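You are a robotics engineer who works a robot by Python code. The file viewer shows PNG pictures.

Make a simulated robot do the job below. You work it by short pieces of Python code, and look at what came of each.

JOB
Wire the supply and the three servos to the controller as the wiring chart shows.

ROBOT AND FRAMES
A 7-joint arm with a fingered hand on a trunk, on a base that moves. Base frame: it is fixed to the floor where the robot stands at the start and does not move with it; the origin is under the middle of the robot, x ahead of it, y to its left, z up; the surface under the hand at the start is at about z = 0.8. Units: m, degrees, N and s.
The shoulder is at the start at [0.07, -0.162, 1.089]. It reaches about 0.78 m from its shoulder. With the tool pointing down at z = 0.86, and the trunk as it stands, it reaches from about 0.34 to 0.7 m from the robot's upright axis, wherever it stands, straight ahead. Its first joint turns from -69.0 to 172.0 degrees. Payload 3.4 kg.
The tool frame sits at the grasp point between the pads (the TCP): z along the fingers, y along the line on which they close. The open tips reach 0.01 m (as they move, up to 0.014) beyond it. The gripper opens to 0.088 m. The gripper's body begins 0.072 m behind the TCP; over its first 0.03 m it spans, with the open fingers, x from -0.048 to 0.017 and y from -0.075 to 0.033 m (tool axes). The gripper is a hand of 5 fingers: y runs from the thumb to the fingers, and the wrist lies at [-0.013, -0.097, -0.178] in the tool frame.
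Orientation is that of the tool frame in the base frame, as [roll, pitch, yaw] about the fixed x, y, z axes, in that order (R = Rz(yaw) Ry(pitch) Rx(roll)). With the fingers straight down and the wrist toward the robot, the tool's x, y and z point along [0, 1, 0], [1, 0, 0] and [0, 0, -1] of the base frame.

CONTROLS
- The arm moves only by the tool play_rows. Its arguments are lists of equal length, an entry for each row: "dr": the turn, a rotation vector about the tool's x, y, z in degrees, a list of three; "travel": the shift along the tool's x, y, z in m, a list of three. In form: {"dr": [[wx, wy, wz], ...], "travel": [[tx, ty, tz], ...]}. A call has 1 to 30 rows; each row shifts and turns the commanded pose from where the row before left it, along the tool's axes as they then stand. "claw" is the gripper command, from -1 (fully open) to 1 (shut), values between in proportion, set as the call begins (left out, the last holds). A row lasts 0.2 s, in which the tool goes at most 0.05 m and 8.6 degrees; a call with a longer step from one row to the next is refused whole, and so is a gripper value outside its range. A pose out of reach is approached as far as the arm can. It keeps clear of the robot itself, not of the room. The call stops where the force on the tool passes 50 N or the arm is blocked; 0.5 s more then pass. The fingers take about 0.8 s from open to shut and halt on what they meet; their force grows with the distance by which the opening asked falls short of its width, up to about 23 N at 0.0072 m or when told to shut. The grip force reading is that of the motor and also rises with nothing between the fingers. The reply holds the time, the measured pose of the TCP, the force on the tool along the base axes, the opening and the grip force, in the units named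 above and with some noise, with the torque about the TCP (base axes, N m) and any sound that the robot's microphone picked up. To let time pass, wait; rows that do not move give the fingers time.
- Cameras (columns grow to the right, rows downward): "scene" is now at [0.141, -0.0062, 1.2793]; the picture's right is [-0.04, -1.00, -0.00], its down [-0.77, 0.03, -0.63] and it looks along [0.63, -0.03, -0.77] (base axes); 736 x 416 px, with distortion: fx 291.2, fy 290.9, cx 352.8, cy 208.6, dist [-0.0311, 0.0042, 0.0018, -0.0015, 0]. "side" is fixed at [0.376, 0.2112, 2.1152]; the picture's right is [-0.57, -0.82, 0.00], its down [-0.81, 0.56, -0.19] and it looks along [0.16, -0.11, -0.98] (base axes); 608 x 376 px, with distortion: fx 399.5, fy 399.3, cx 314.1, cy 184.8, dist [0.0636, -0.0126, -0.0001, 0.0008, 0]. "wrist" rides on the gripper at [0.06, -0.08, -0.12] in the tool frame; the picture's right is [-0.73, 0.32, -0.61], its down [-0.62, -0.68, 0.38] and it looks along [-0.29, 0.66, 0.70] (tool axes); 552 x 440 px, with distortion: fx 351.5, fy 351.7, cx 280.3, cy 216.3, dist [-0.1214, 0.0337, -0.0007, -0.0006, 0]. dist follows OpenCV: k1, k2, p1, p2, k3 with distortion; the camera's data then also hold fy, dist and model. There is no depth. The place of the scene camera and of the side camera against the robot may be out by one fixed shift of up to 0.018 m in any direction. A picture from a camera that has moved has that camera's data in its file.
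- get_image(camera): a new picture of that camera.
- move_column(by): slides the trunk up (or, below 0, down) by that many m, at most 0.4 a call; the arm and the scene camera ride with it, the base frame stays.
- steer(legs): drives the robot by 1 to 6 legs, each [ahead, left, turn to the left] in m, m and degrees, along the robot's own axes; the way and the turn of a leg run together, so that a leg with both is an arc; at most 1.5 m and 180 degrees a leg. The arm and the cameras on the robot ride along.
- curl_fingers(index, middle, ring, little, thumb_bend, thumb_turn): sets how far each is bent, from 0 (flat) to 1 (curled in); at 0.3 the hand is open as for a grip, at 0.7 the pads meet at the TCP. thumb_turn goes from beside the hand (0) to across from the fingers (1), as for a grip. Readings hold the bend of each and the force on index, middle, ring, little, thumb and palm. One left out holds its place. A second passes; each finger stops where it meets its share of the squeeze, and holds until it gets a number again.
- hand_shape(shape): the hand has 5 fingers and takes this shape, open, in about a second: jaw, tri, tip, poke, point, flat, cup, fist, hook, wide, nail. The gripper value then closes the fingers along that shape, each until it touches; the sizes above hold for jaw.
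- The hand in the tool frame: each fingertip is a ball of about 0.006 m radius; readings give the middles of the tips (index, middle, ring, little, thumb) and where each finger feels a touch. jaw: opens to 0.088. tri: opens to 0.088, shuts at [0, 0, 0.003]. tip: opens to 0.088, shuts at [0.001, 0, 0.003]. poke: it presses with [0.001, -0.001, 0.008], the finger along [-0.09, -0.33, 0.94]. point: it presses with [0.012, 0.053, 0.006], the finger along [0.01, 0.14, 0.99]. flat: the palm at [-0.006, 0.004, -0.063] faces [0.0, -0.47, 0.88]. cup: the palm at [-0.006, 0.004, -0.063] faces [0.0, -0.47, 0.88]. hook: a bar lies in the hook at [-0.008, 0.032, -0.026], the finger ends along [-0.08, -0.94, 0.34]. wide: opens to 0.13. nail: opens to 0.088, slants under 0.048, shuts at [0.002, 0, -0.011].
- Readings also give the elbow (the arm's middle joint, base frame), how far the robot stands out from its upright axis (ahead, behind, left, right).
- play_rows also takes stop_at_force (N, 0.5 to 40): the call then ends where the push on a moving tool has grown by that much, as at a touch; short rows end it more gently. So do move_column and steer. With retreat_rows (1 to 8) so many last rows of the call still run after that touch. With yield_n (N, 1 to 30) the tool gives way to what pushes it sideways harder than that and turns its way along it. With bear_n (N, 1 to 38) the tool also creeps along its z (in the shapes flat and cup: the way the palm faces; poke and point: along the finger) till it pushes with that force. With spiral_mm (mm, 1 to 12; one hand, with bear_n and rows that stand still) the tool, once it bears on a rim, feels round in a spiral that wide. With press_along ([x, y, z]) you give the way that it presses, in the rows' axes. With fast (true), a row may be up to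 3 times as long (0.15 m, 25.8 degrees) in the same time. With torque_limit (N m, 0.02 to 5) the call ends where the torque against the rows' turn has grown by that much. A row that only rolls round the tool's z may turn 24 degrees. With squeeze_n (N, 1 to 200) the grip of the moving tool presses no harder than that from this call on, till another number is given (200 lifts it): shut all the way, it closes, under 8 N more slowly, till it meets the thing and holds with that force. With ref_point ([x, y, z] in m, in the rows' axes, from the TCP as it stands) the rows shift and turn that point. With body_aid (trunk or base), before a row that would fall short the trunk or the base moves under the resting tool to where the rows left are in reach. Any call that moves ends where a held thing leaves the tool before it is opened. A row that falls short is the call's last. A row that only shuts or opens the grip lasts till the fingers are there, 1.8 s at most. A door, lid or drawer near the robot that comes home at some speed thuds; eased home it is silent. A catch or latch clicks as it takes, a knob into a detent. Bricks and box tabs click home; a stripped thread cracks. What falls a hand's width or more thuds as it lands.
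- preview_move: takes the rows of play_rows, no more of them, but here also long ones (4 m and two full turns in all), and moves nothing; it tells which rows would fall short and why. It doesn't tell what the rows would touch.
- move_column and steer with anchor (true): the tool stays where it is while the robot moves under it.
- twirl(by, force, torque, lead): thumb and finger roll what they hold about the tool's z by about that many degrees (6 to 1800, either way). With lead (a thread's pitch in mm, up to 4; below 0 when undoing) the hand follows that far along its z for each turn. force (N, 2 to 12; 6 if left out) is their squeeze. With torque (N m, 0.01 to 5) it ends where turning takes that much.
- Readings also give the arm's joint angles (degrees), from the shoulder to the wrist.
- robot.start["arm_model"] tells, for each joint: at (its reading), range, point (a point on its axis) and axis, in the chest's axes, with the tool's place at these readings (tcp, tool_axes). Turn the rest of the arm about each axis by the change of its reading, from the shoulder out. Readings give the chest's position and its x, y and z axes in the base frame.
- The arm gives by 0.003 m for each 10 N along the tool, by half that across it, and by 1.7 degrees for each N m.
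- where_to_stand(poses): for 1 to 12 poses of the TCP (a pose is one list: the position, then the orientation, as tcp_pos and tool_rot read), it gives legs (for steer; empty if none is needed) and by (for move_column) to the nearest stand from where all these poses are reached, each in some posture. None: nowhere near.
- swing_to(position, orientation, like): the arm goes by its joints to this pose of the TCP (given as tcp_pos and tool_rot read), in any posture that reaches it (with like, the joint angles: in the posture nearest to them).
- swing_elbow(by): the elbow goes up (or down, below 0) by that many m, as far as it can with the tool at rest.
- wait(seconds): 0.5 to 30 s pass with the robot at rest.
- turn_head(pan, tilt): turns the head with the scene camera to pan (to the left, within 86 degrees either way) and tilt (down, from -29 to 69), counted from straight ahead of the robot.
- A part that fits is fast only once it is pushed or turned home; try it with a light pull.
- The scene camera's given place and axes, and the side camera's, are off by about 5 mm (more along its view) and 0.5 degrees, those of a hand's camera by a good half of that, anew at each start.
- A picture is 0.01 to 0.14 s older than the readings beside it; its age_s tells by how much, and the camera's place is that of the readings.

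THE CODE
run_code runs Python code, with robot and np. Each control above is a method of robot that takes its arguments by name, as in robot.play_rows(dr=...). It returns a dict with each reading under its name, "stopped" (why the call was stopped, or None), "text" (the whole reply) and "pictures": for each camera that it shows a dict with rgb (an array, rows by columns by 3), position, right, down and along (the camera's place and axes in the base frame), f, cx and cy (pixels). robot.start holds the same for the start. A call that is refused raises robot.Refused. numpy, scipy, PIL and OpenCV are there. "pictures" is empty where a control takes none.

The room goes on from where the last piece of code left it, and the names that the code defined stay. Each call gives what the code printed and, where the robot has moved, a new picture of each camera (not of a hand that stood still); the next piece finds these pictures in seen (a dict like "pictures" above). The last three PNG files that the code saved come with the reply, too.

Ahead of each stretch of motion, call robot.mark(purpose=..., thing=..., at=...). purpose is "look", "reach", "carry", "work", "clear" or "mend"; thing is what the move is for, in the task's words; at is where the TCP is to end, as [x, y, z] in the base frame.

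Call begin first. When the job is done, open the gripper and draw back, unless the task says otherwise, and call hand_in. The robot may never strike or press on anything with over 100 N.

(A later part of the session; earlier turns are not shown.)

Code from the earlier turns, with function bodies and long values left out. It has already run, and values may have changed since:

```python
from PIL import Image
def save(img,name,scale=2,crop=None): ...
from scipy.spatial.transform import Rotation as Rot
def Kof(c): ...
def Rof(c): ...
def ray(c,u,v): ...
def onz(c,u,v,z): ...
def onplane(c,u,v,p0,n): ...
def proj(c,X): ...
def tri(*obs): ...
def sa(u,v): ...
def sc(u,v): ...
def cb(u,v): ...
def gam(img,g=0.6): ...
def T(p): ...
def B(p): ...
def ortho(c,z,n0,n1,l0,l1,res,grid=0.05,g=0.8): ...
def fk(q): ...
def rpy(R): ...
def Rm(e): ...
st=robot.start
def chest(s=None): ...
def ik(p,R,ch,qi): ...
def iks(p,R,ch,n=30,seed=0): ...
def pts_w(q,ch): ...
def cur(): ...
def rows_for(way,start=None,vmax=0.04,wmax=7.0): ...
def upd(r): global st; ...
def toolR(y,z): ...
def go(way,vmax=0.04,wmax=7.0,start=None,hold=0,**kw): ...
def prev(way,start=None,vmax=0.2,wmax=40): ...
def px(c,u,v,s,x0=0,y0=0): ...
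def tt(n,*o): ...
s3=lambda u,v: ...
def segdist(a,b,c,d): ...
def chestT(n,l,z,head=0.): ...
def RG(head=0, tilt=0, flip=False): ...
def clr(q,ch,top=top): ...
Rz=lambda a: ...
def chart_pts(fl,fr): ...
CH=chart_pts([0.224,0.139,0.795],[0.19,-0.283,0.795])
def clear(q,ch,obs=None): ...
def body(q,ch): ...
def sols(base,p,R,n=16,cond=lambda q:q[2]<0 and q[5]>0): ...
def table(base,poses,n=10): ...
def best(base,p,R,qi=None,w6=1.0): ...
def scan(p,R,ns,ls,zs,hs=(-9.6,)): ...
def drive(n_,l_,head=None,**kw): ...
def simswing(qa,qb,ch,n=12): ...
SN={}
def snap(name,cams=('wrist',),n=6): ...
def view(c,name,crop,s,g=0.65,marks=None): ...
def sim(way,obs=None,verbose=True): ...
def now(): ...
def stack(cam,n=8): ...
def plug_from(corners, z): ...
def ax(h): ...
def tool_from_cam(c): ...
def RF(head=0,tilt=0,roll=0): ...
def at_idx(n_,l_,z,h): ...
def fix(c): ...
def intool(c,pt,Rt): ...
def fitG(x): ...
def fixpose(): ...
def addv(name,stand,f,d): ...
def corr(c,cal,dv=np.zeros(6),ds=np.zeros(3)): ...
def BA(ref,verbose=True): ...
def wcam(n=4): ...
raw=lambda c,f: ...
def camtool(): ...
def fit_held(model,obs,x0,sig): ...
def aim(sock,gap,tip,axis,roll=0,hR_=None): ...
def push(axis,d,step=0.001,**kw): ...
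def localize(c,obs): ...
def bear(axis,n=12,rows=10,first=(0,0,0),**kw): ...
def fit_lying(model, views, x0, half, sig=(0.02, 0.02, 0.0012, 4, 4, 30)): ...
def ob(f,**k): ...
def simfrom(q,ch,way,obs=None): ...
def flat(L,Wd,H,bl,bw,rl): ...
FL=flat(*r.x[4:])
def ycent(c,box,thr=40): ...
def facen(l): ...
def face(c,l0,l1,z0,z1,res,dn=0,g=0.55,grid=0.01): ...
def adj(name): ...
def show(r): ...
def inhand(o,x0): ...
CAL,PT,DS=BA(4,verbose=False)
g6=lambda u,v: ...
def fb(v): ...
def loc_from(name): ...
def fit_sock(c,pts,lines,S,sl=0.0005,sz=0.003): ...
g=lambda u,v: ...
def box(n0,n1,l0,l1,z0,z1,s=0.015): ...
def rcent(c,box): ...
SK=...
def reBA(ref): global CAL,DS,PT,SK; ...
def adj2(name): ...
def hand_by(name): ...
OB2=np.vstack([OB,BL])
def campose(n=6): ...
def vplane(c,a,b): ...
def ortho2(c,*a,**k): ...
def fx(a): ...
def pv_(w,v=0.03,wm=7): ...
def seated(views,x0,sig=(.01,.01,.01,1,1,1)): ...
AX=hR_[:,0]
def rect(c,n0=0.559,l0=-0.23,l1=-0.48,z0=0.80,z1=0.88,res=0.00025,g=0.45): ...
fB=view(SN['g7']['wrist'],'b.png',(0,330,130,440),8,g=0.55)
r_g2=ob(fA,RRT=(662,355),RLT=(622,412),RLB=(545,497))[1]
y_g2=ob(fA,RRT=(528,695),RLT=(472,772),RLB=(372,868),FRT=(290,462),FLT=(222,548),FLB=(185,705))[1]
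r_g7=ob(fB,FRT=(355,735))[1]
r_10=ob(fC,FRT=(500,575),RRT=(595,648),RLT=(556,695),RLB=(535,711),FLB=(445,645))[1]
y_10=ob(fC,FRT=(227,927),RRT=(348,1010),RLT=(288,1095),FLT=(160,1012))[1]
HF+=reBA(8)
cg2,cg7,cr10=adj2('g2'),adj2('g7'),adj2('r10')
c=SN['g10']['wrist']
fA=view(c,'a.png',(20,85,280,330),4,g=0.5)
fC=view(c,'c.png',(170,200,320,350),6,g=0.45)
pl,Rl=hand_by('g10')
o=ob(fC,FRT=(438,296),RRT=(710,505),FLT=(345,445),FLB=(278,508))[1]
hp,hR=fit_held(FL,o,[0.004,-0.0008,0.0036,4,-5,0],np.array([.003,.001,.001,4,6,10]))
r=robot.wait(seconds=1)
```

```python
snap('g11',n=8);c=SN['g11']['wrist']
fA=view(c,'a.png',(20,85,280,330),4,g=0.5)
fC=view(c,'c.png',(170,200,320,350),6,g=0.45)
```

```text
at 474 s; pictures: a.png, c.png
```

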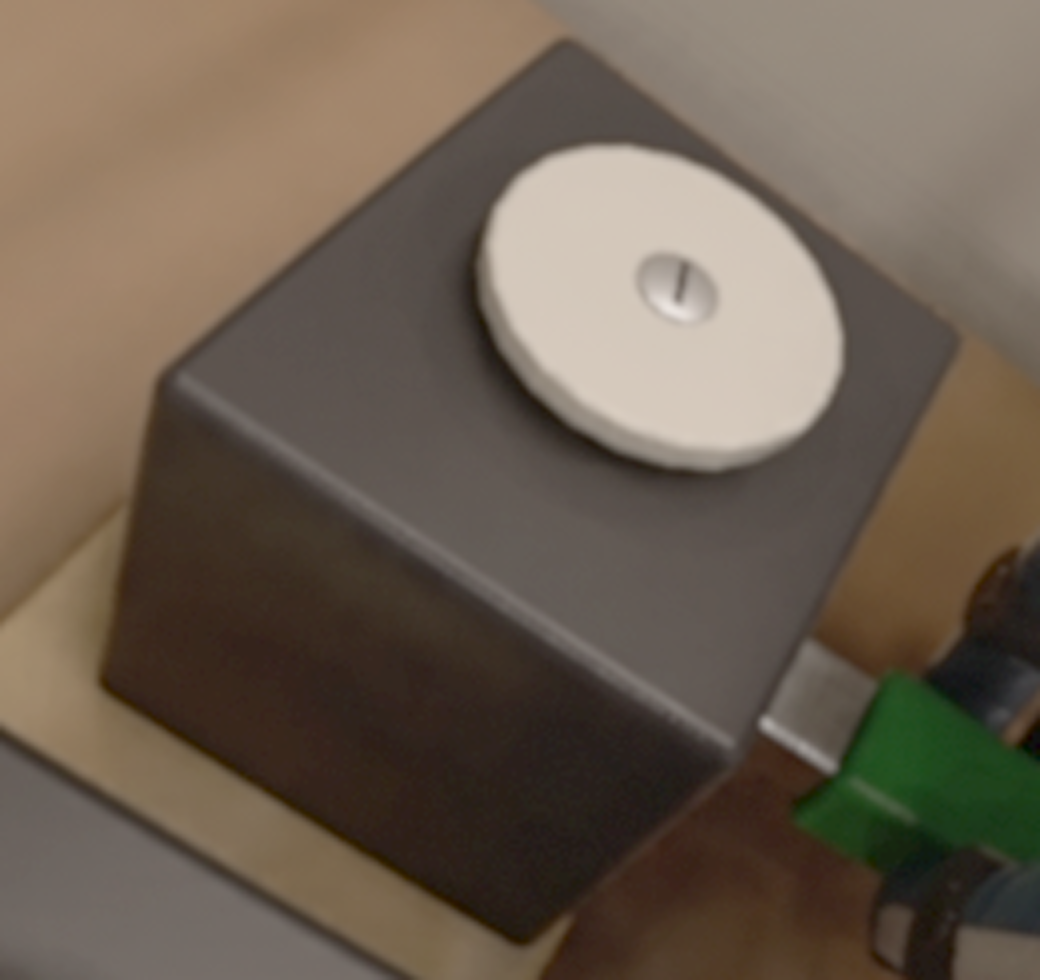

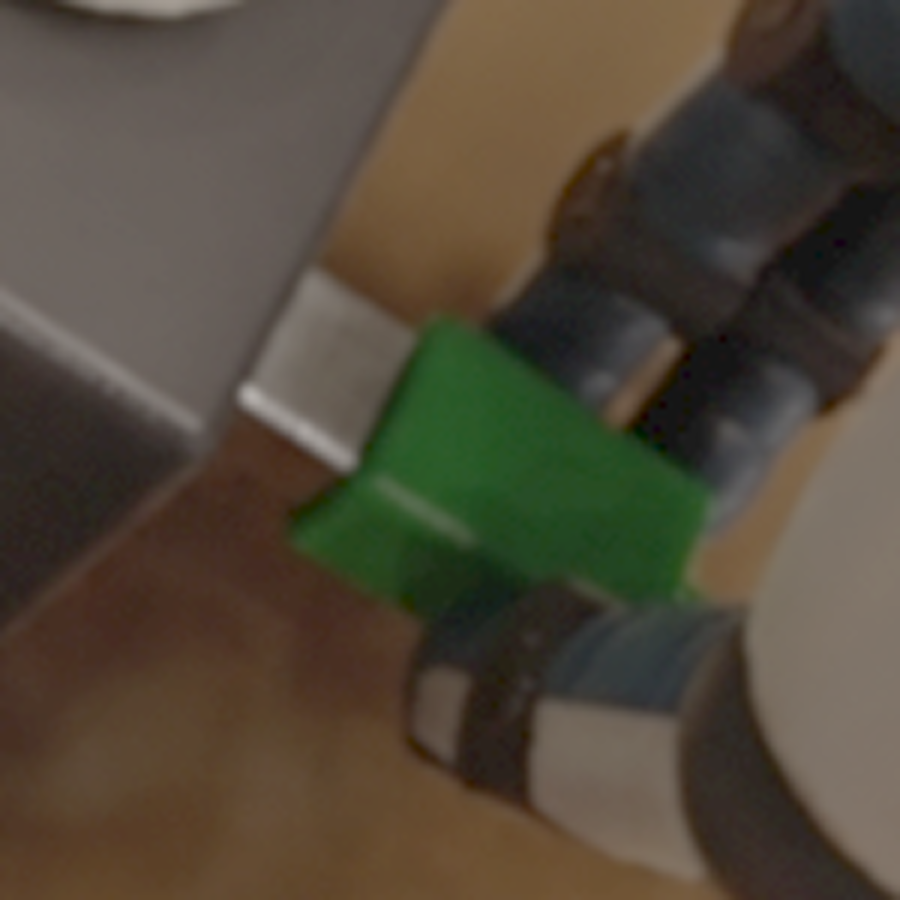

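```python
addv('g11',8,fA,dict(dBL=(166,375),dBR=(567,35),dFR=(965,338),dFL=(735,754),h3=(677,285),dFLb=(520,947)))
pl,Rl=hand_by('g11')
o=ob(fC,FRT=(436,310),RRT=(712,492),FLT=(360,472),FLB=(285,530))[1]
hp,hR=fit_held(FL,o,[0.004,-0.0008,0.0036,4,-5,0],np.array([.003,.001,.001,4,6,10]))
print('tcp',T(pl),'tip',T(pl+Rl@(hp+hR@FL['tip'])),'centre',T(pl+Rl@hp),'sock',T(SK['SD']),'axis',T(Rl@hR[:,0]))
# same pipeline on the red plug's successful approach at ELBOW
fR=view(SN['r9']['wrist'],'c.png',(170,200,320,350),6,g=0.45)
Image.fromarray(np.hstack([gam(SN['r9']['wrist']['rgb'],0.5),gam(SN['g11']['wrist']['rgb'],0.5)])).save('w.png')
```

```text
g11 [-0.35  0.16 -0.13 -0.01  0.02  0.02]
held [ 0.0044 -0.0007  0.0039  4.9092 -4.6974 -1.3773] res [ 0.  -0.8  0.2  0.2 -0.   0.2 -0.1  0.3  0.1  0.1  0.3  0.2  0.1 -0.1]
  tip [ 0.03   -0.0013  0.006 ] axis [ 0.9964 -0.024   0.0819]
tcp [ 0.5274 -0.4347  0.8373] tip [ 0.5578 -0.4338  0.8338] centre [ 0.5321 -0.4343  0.8337] sock [ 0.5597 -0.4332  0.8353] axis [0.9999 0.0164 0.0027]
at 474 s; pictures: c.png, w.png
```

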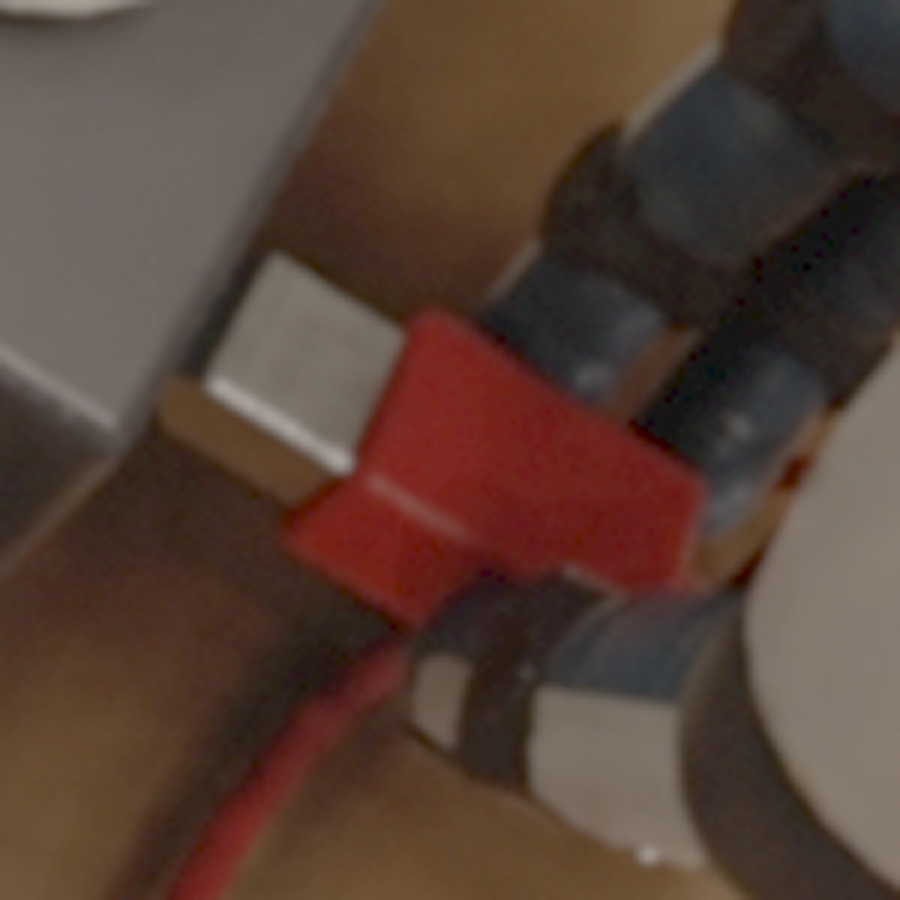

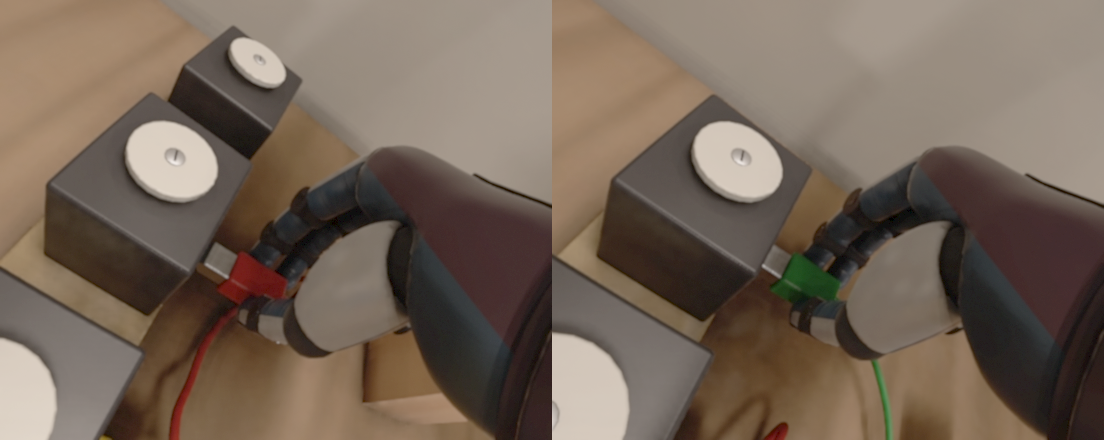

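```python
o=ob(fR,FRT=(425,303),RRT=(708,480),FLT=(355,475),FLB=(280,545),bTL=(205,385),bTR=(275,252))[1]
hp2,hR2=fit_held(FL,o,[0.004,-0.0008,0.0036,4,-5,0],np.array([.003,.001,.001,4,6,10]))
p9,R9=hand_by('r9');print('red tip',T(p9+R9@(hp2+hR2@FL['tip'])),T(SK['SB']),T(R9@hR2[:,0]),Rot.from_matrix(RF(HF).T@R9@hR2).as_euler('xyz',degrees=True))
print('green',Rot.from_matrix(RF(HF).T@Rl@hR).as_euler('xyz',degrees=True))
import __main__
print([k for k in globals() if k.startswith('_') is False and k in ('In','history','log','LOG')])
```

```text
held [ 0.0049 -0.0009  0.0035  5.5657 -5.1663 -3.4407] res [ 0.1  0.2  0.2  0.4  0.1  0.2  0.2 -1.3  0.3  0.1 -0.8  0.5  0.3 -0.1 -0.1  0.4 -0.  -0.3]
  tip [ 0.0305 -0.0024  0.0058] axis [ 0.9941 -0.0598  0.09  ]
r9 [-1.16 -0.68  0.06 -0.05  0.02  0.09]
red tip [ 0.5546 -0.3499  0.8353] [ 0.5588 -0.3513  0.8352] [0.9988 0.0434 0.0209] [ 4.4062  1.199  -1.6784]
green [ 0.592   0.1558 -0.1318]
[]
at 474 s; pictures: none, as the robot has not moved
```

```python
SK['SD']=B([0.5590,-0.4333,0.8342])
R=cur()[1];t=lambda n,l,z:(R.T@B([n,l+n*0.0136,z])).tolist()
robot.mark(purpose='mend',thing='green lead into WRIST servo',at=B([0.5325,-0.436,0.838]).tolist())
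rows=[t(0.0008,0.0002,0.0004),t(0.0008,0,0.0001)]+[t(0.0008,-0.0004,0.00012)]*4+[[0,0,0]]*2
r=robot.play_rows(dr=[[0,0,0]]*len(rows),travel=rows,stop_at_force=6);upd(r);print(r.get('mean force'),r['fingertips'])
snap('g12',n=6);c=SN['g12']['wrist']
fA=view(c,'a.png',(40,85,300,330),4,g=0.5)
fC=view(c,'c.png',(170,200,320,350),6,g=0.45)
```

```text
t 475.9 stop None | tcpT [ 0.5334 -0.4374  0.839 ] rot [175.9, -4.9, -9.8] F [-1.1  0.7 -1.3] w 0.012 ff [6.5, 6.0, 0.0, 0.1, 13.4, 0.0] q [54.8, 59.4, -127.0, 80.7, -144.3, 59.6, -10.3] elbT [ 0.428 -0.379  1.253]
[-0.92, 1.26, -0.02] [[0.0063, 0.0102, 0.0027], [-0.0079, 0.0111, 0.0022], [-0.0219, -0.0043, -0.0551], [-0.0316, -0.0053, -0.0598], [-0.0018, -0.0126, 0.0017]]
at 476 s; pictures: scene, wrist, side, a.png, c.png
```

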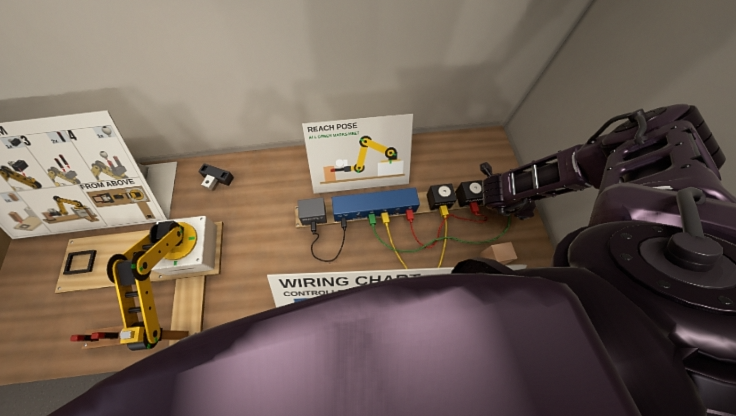

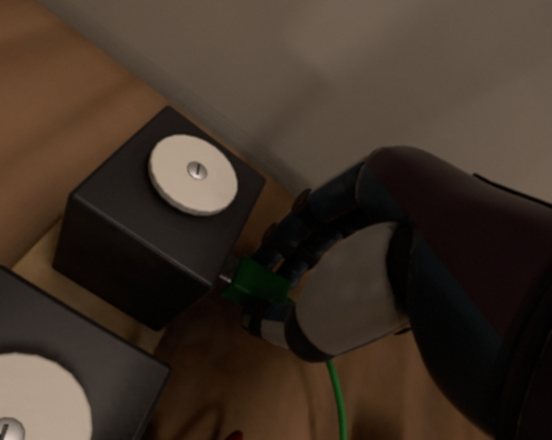

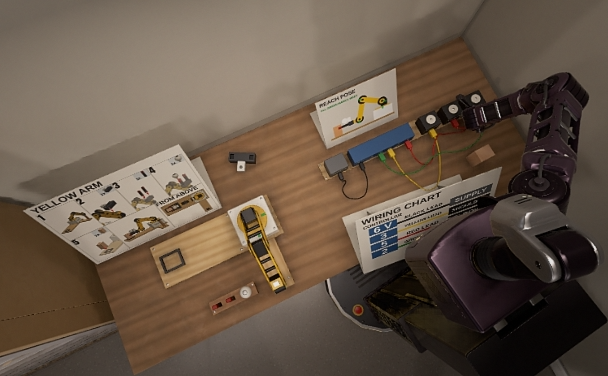

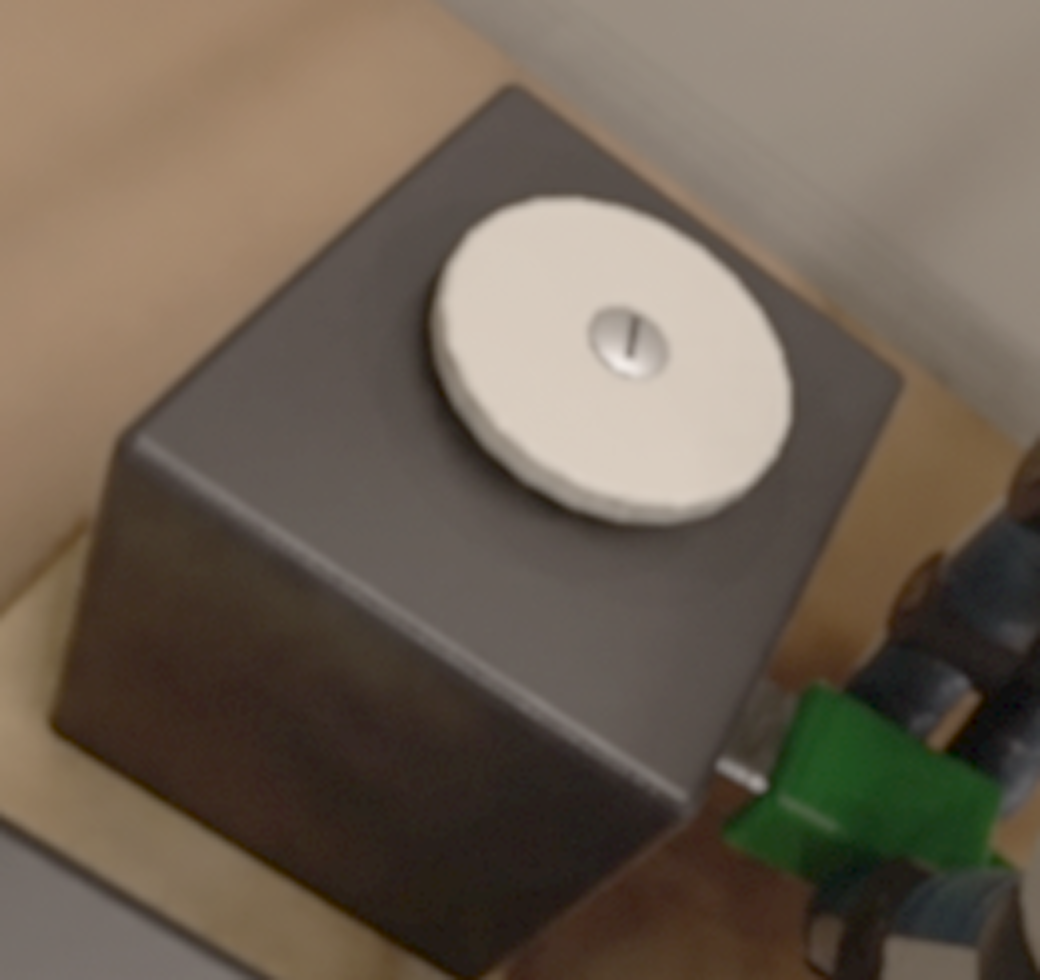

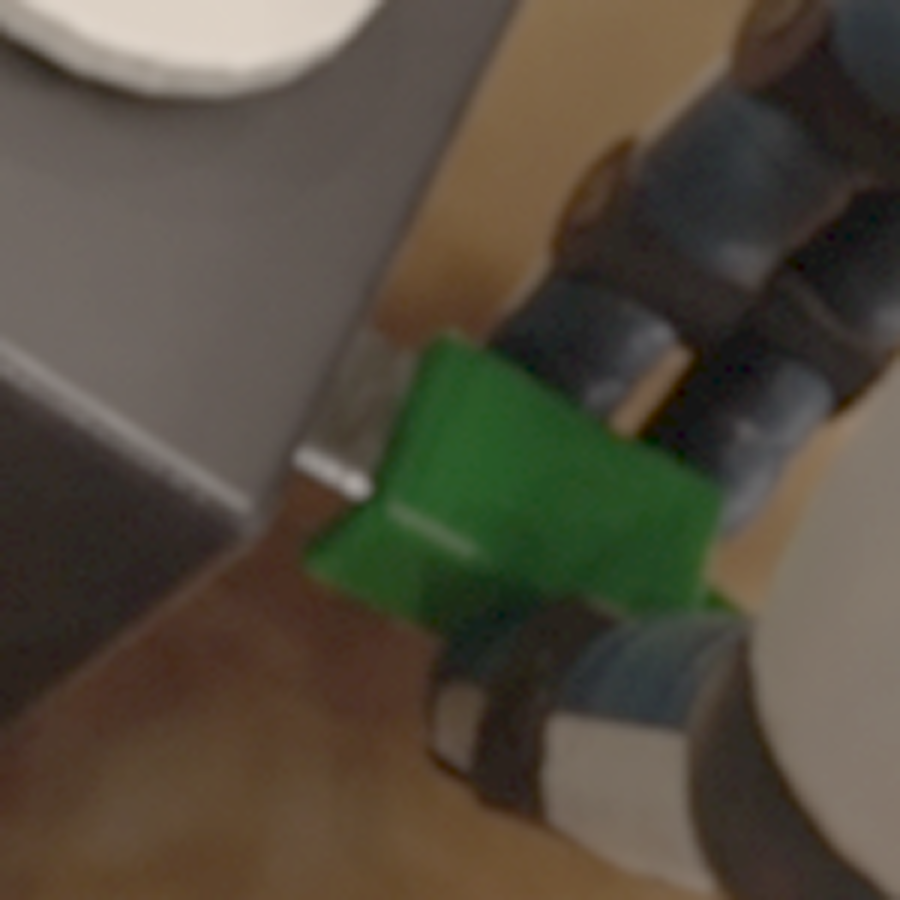

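```python
addv('g12',8,fA,dict(dBL=(124,436),dBR=(512,81),dFR=(909,378),dFL=(692,811),h3=(628,339)))
pl,Rl=hand_by('g12')
o=ob(fC,FRT=(442,326),RRT=(725,488),FLT=(378,497),FLB=(298,562))[1]
hp,hR=fit_held(FL,o,[0.004,-0.0008,0.0036,4,-5,-3],np.array([.003,.001,.001,4,6,10]))
print('tcp',T(pl),'tip',T(pl+Rl@(hp+hR@FL['tip'])),'centre',T(pl+Rl@hp),'sock',T(SK['SD']),'axis',T(Rl@hR[:,0]))
```

```text
g12 [-0.3  -0.14 -0.43 -0.05 -0.04 -0.03]
held [ 0.0031 -0.0009  0.0036  5.7775 -5.0745 -5.3826] res [-0.5 -0.5 -0.1  0.4 -0.1  0.4  0.7 -0.4 -0.3 -0.1 -0.   0.4 -0.  -0.2]
  tip [ 0.0286 -0.0033  0.0058] axis [ 0.9917 -0.0934  0.0885]
tcp [ 0.532  -0.4362  0.8382] tip [ 0.561  -0.4334  0.8347] centre [ 0.5354 -0.4356  0.8349] sock [ 0.559  -0.4333  0.8342] axis [ 0.9965  0.0833 -0.0078]
at 476 s; pictures: none, as the robot has not moved
```

```python
robot.mark(purpose='work',thing='green lead into WRIST servo',at=B([0.546,-0.434,0.838]).tolist())
rows=[t(0.001,0,0)]*2+[t(0.001,0.0003,-0.0001)]*5
r=robot.play_rows(dr=[[0,0,0]]*len(rows),travel=rows,stop_at_force=9);upd(r);print(r['fingertips'])
snap('g13',n=6);c=SN['g13']['wrist']
fA=view(c,'a.png',(50,95,310,340),4,g=0.5)
fC=view(c,'c.png',(170,200,320,350),6,g=0.45)
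```

```text
t 477.6 stop None | tcpT [ 0.5353 -0.4372  0.8384] rot [176.0, -4.6, -9.9] F [-8.5 -0.  -0.7] w 0.0112 ff [6.1, 5.7, 0.0, 0.0, 13.1, 0.1] q [54.9, 58.8, -126.7, 79.7, -143.2, 59.4, -11.4] elbT [ 0.431 -0.378  1.252]
[[0.0054, 0.0101, 0.003], [-0.0075, 0.0102, 0.0025], [-0.0219, -0.0043, -0.0551], [-0.0316, -0.0053, -0.0598], [-0.0026, -0.0133, 0.0022]]
at 478 s; pictures: scene, wrist, side, a.png, c.png
```

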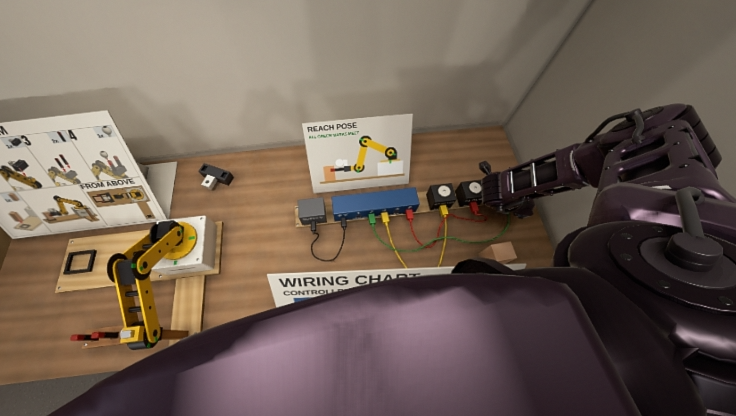

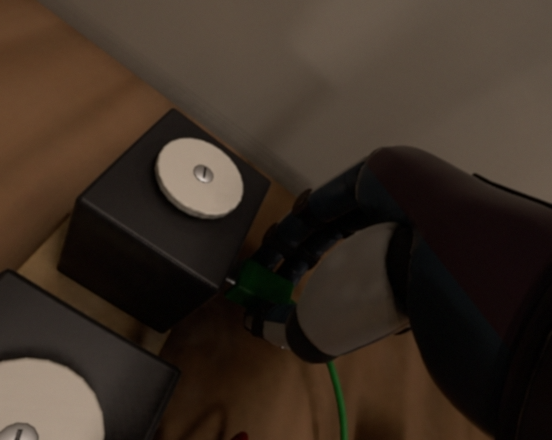

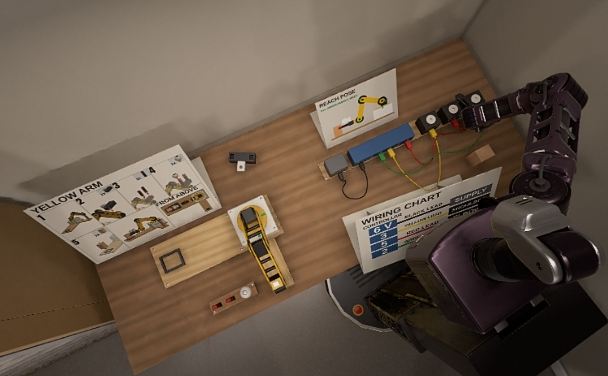

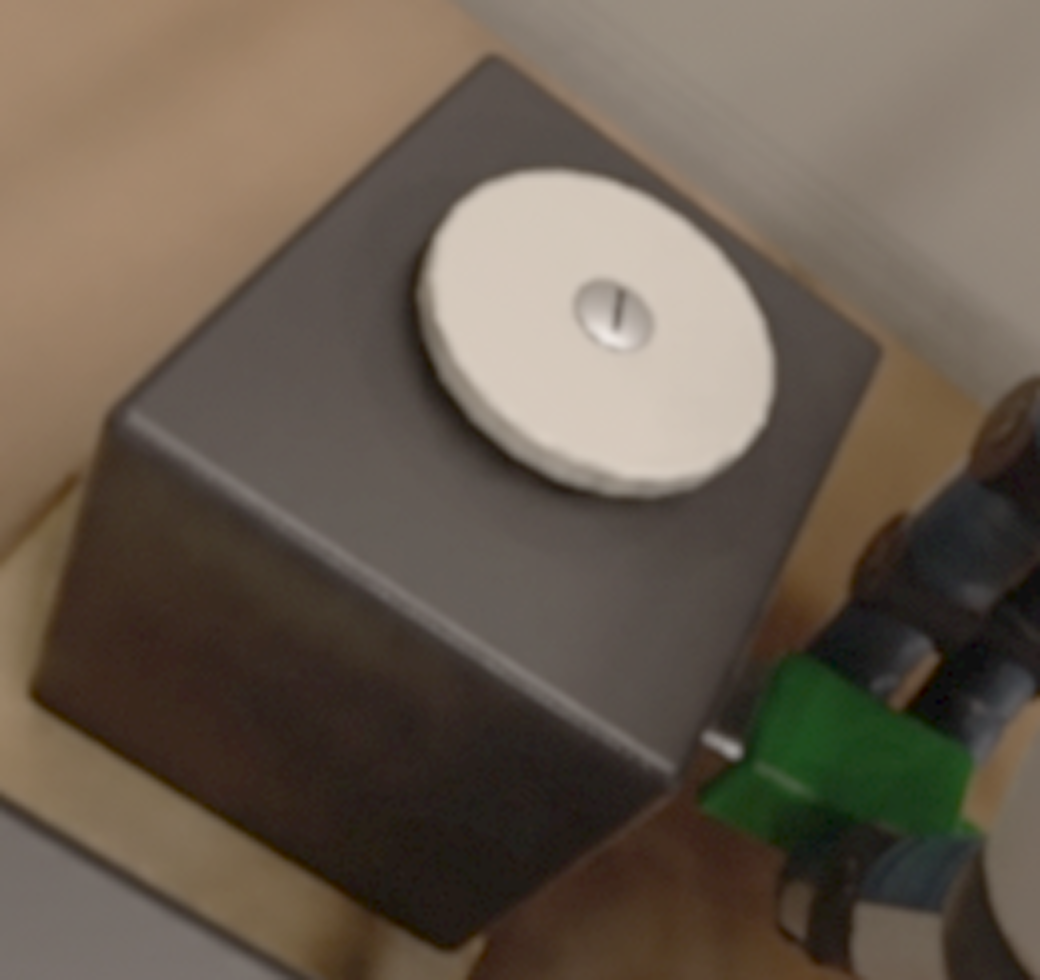

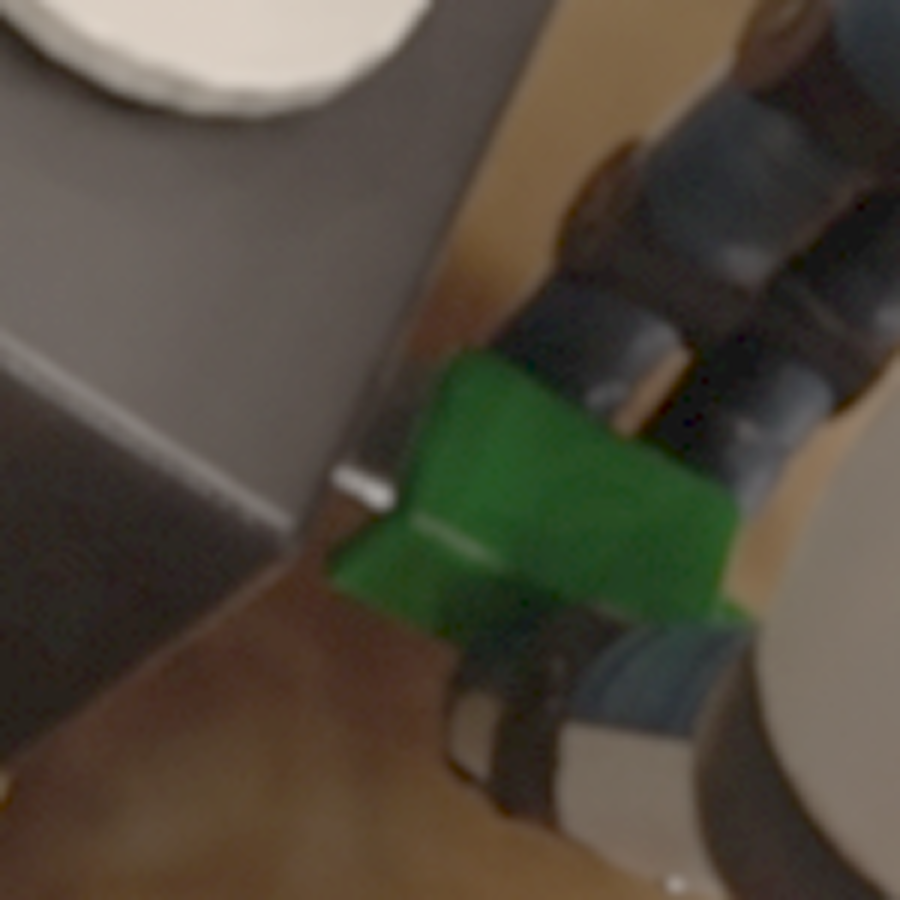

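```python
addv('g13',8,fA,dict(dBL=(114,410),dBR=(493,50),dFR=(888,350),dFL=(678,778),h3=(614,312),dFLb=(450,955)))
pl,Rl=hand_by('g13')
o=ob(fC,FRT=(465,342),RRT=(745,500),FLT=(403,510),FLB=(325,575))[1]
hp,hR=fit_held(FL,o,[0.003,-0.0008,0.0036,4,-5,-3],np.array([.003,.001,.001,4,6,10]))
print('tcp',T(pl),'tip',T(pl+Rl@(hp+hR@FL['tip'])),'centre',T(pl+Rl@hp),'sock',T(SK['SD']),'axis',T(Rl@hR[:,0]))
print(st['text'])
```

```text
g13 [-1.12  0.31 -0.57 -0.07 -0.1  -0.02]
held [ 0.001  -0.0007  0.0036  6.2404 -5.3463 -5.3355] res [-0.5 -0.7  0.1  0.4 -0.   0.5  0.3 -0.3 -0.7  0.1 -0.   0.6 -0.1 -0.2]
  tip [ 0.0265 -0.003   0.0059] axis [ 0.9913 -0.0926  0.0932]
tcp [ 0.534  -0.4358  0.8382] tip [ 0.5609 -0.4334  0.8343] centre [ 0.5353 -0.4354  0.8347] sock [ 0.559  -0.4333  0.8342] axis [ 0.9966  0.0805 -0.0174]
clock: 477.6
tcp_pos: [0.4545, -0.5207, 0.8384]
tool_rot: [176.0, -4.6, -9.9]
wrist_force: [-8.4, 1.4, -0.7]
wrist_torque: [0.03, 0.07, 0.0]
width: 0.0112
finger_force: 14.2
shape: tri
bend: [0.67, 0.66, 1.0, 1.0, 0.63, 1.0]
finger forces: [6.1, 5.7, 0.0, 0.0, 13.1, 0.1]
fingertips: [[0.0054, 0.0101, 0.003], [-0.0075, 0.0102, 0.0025], [-0.0219, -0.0043, -0.0551], [-0.0316, -0.0053, -0.0598], [-0.0026, -0.0133, 0.0022]]
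touch: [[0.006, 0.0058, 0.0027], [-0.0077, 0.0066, 0.0031], -, -, [-0.0034, -0.0089, 0.0019]]
joint angles: [54.9, 58.8, -126.7, 79.7, -143.2, 59.4, -11.4]
elbow: [0.3616, -0.4448, 1.2516]
joints allow a turn about the tool's z of: [100.0, -20.0]
trunk travel left (down, up): [-0.856, 0.084]
robot x, y, heading: [0.1575, -0.0279, -1.0]
stands out: [0.386, 0.261, 0.261, 0.529]
chest position: [0.1571, -0.031, 1.3692]
chest axes: [[0.9999, -0.0121, 0.0014], [0.0121, 0.9999, 0.0021], [-0.0015, -0.002, 1.0]]
head pan, tilt: [-15.0, 66.0]
at 478 s; pictures: none, as the robot has not moved
```

```python
p0=cur()[0];PA=np.array(t(1,0,0));PA/=np.linalg.norm(PA);print(PA)
r=robot.play_rows(dr=[[0,0,0]]*9,travel=[t(0,0.0005,-0.0001)]*4+[[0,0,0]]*5,bear_n=14,press_along=PA.tolist(),squeeze_n=200);upd(r);print(T(cur()[0]-p0),r.get('mean force'),r['fingertips'],r['touch'])
snap('g14',n=6);c=SN['g14']['wrist']
fA=view(c,'a.png',(60,100,330,350),4,g=0.5)
fC=view(c,'c.png',(170,200,320,350),6,g=0.45)
```

```text
[ 0.9961 -0.0225  0.0858]
t 479.9 stop None | tcpT [ 0.5462 -0.4321  0.8382] rot [175.8, -4.8, -9.8] F [-8.2 -0.4 -0.5] w 0.0085 ff [12.3, 9.8, 0.1, 0.0, 21.7, 0.0] q [55.2, 57.6, -126.2, 77.8, -141.9, 59.1, -12.9] elbT [ 0.437 -0.373  1.248]
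   >>> heard: snap
[ 0.0109  0.0051 -0.0002] [-9.43, 0.74, 0.87] [[0.0054, 0.0101, 0.003], [-0.0089, 0.0102, 0.0033], [-0.0219, -0.0043, -0.0551], [-0.0316, -0.0053, -0.0598], [-0.0033, -0.0123, 0.002]] [[0.0061, 0.0074, 0.0033], [-0.0093, 0.0078, 0.0029], None, None, [-0.0019, -0.0093, 0.0017]]
at 480 s; pictures: scene, wrist, side, a.png, c.png
```

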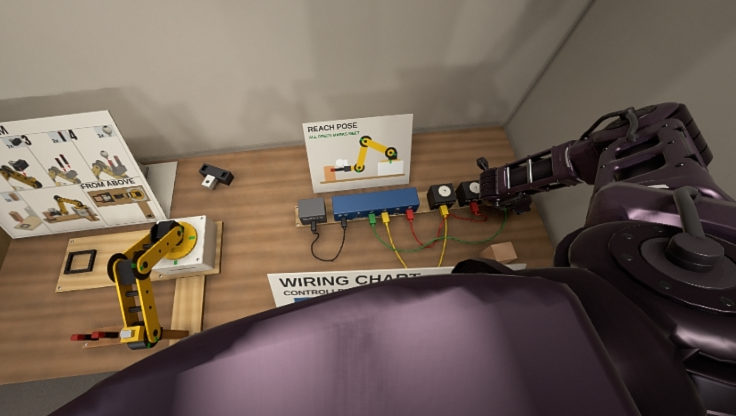

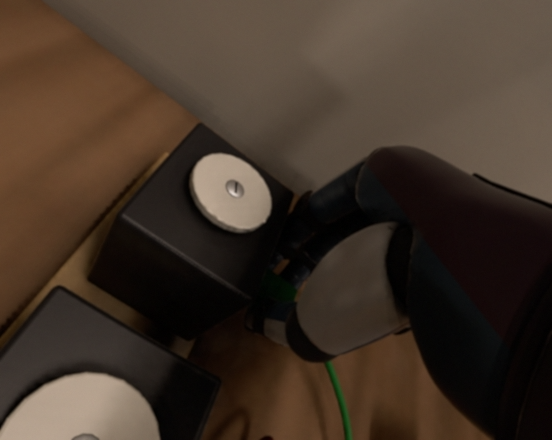

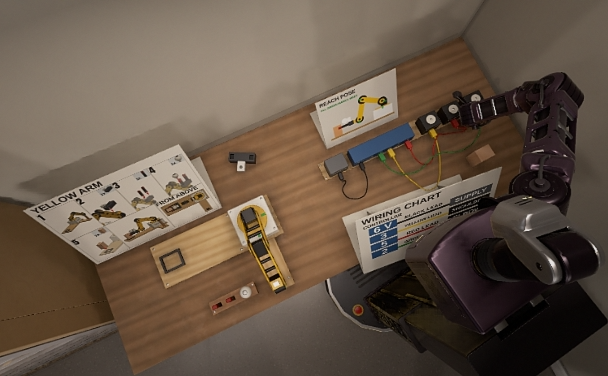

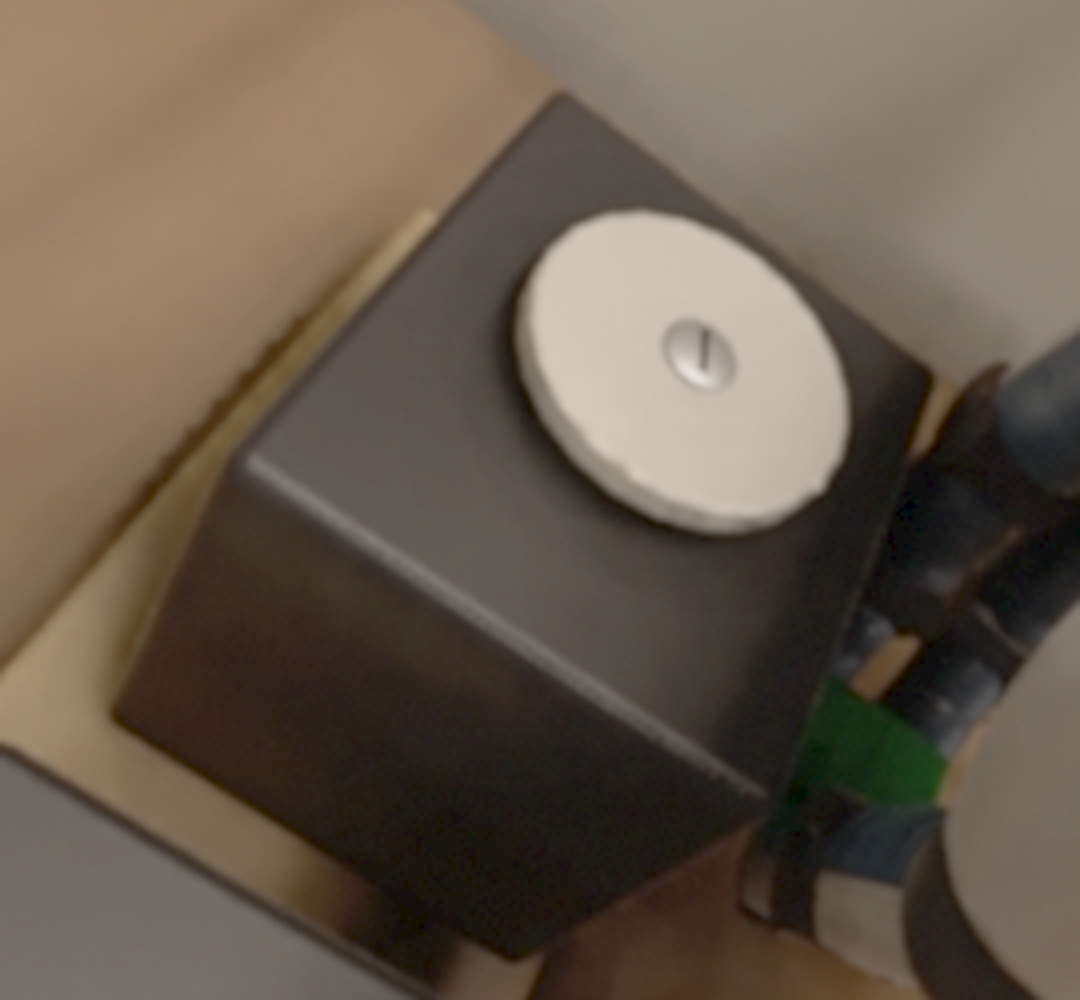

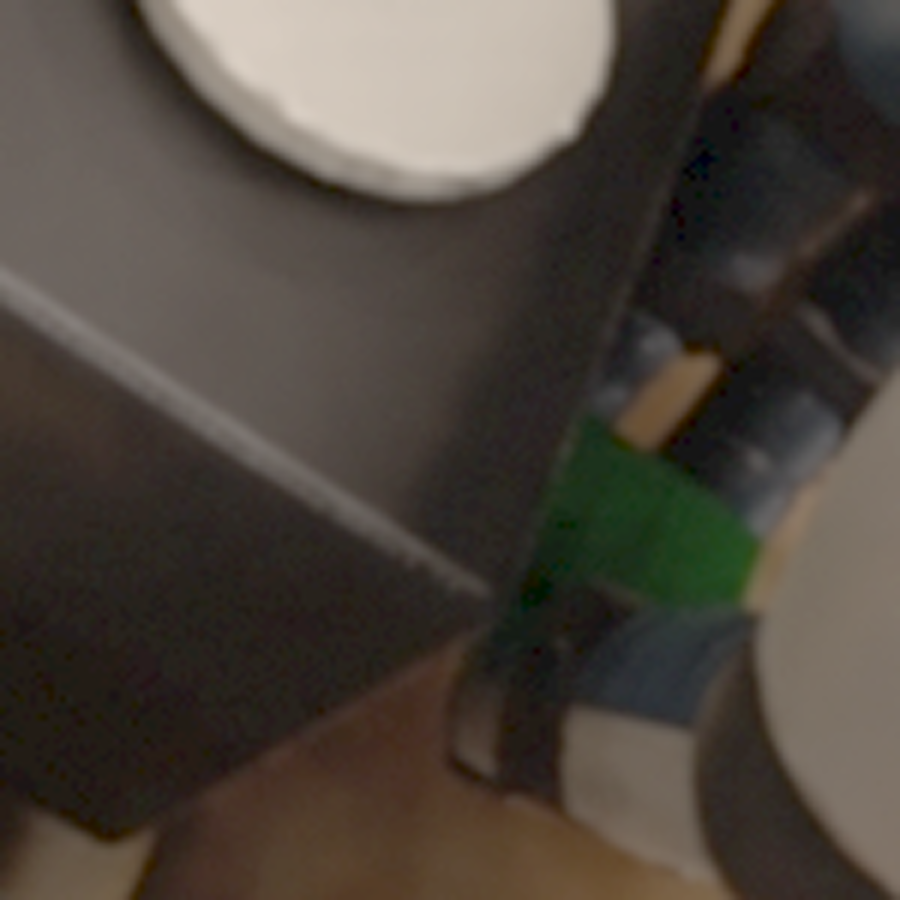

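```python
addv('g14',8,fA,dict(dBL=(241,455),dBR=(562,88),dFR=(938,375),dFL=(773,808),h3=(700,352),dFLb=(514,964)))
pl,Rl=hand_by('g14');c14=adj2('g14')
x=seated([(c14,ob(fC,RRT=(765,540))[1])],[0.546,-0.4335,0.834,0,0,HF],(.01,.002,.0005,.3,.3,.3));print(T(pl))
if x[0]>0.5435:
    robot.mark(purpose='clear',thing='green lead',at=B([0.52,-0.42,0.93]).tolist())
    r=robot.play_rows(dr=[[0,0,0]]*3,travel=[[0,0,0]]*3,bear_n=1.5,press_along=PA.tolist());upd(r)
    r=robot.play_rows(dr=[[0,0,0]]*3,travel=[[0,0,0],[-0.0015,0,0],[-0.0015,0,0]],claw=0.3);upd(r);print(r['touch'] if 'touch' in r else None)
    p,R=cur()
    w=[(p+B([-0.002,0,0.015]),R,0.006),(p+B([-0.008,0,0.04]),R,0.012),(B([0.52,-0.42,0.93]),RF(0,5,0),0.02)]
    sim(w,OB2);pv=pv_(w)
    if pv['text'].startswith('every row'):
        r=go(w);now()
        snap('g15');Image.fromarray(gam(SN['g15']['wrist']['rgb'],0.55)).resize((1104,880),Image.BICUBIC).save('w.png')
        fs=view(stack('scene',6),'b.png',(280,170,540,290),4.5)
```

```text
g14 [-0.5   0.72 -0.   -0.06  0.06 -0.12]
g14 [-0.5   0.72 -0.   -0.06  0.06 -0.12]
seated [ 0.5444 -0.4321  0.8339  0.0002  0.0055  0.8004] res [ 0.  -0.1]
[ 0.5454 -0.4328  0.8381]
t 481.1 stop None | tcpT [ 0.5446 -0.4335  0.8393] rot [175.7, -4.9, -9.6] F [-4.5 -0.5  1. ] w 0.0079 ff [10.9, 12.3, 0.1, 0.1, 22.7, 0.0] q [55.1, 57.9, -126.2, 78.4, -142.5, 59.3, -12.3] elbT [ 0.433 -0.375  1.25 ]
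t 482.8 stop None | tcpT [ 0.5425 -0.4351  0.8379] rot [175.9, -5.0, -9.8] F [ 0.5 -0.3 -0.6] w 0.0324 ff [0.0, 0.0, 0.0, 0.0, 0.0, 0.0] q [55.0, 58.3, -126.3, 79.1, -143.0, 59.5, -11.7] elbT [ 0.432 -0.377  1.252]
None
  sim [ 0.54  -0.435  0.853] [  57.   61. -126.   83. -144.   61.  -12.] [ 0.43 -0.39  1.26] ('hand', 0.069, 'wall', 0.071)
  sim [ 0.534 -0.435  0.878] [  61.   66. -127.   90. -145.   65.  -13.] [ 0.42 -0.4   1.28] ('hand', 0.08, 'wall', 0.071)
  sim [ 0.52 -0.42  0.93] [  67.   77. -125.  105. -145.   70.  -19.] [ 0.38 -0.43  1.32] ('fing', 0.095, 'wall', 0.069)
  worst ('hand', 0.069) wall 0.069
4 every row is in reach
t 485.2 stop None | tcpT [ 0.5194 -0.4193  0.9318] rot [-179.9, -5.0, -9.7] F [-1.1 -0.3  0.5] w 0.0324 ff [0.0, 0.0, 0.1, 0.0, 0.0, 0.1] q [67.3, 77.3, -124.1, 106.2, -145.3, 70.6, -18.9] elbT [ 0.381 -0.429  1.317]
  now ('fore2', 0.114, 'wall', 0.068)
at 485 s; pictures: scene, wrist, side, w.png, b.png
```

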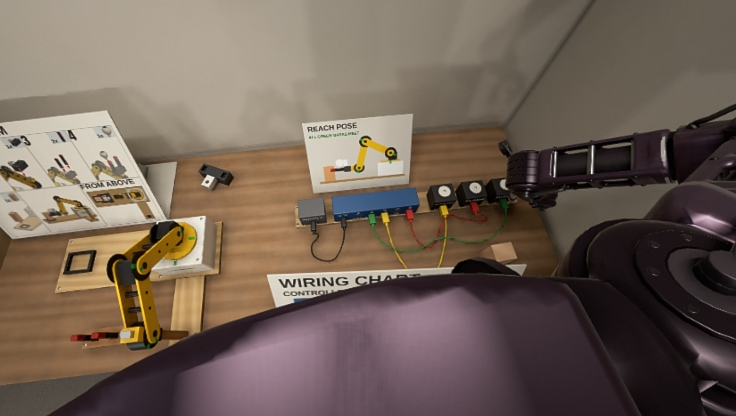

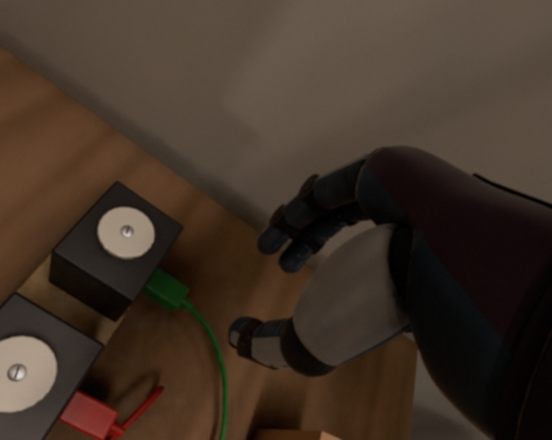

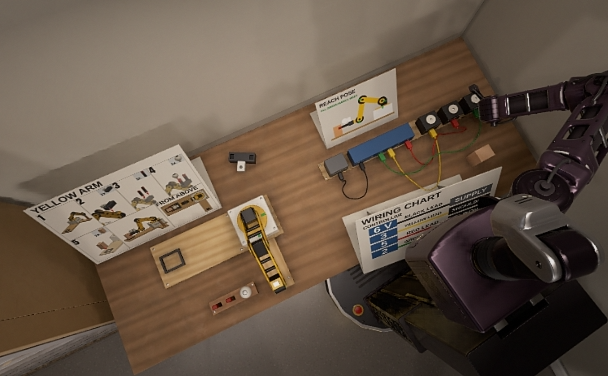

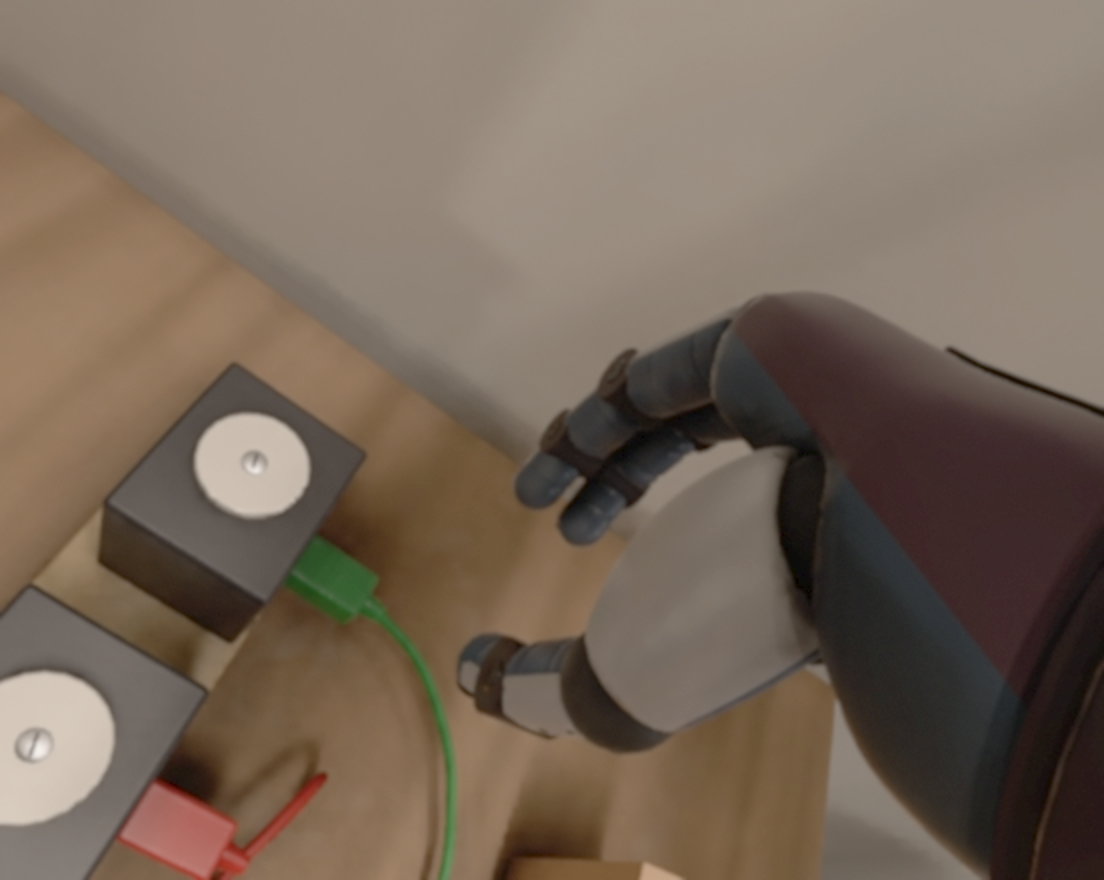

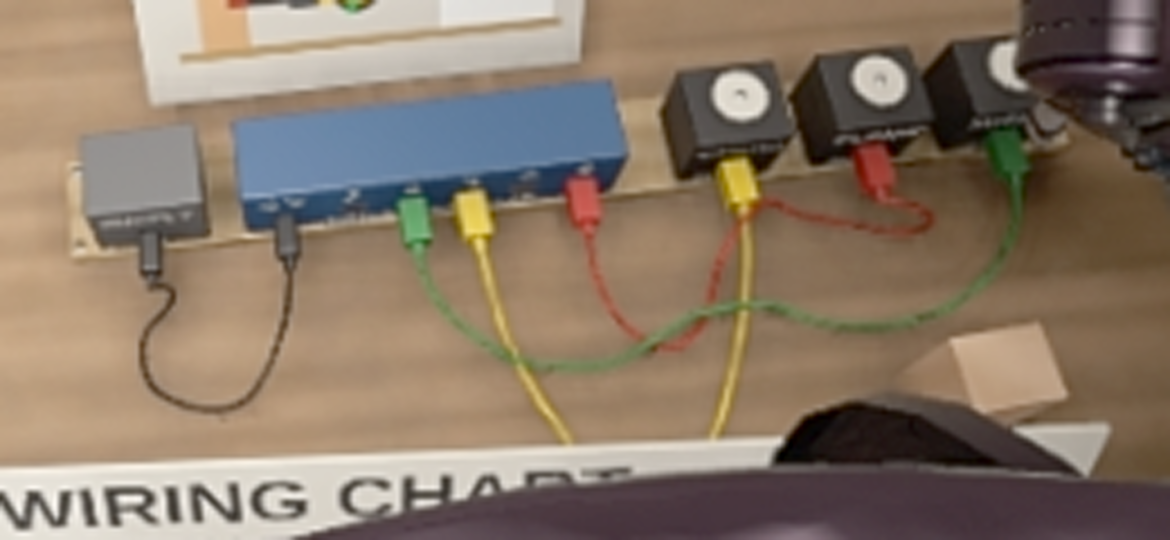

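```python
S0=robot.start['pictures']['side'];print(robot.start['pictures'].keys())
f0=view(S0,'a.png',(300,90,540,290),4.5)
cd=stack('side',6);f1=view(cd,'b.png',(300,90,540,290),4.5)
print(CH.shape,T(CH).min(0),T(CH).max(0))
```

```text
dict_keys(['scene', 'wrist', 'side'])
(1438, 3) [ 0.19   -0.2951  0.795 ] [0.3966 0.139  1.063 ]
at 485 s; pictures: a.png, b.png
```

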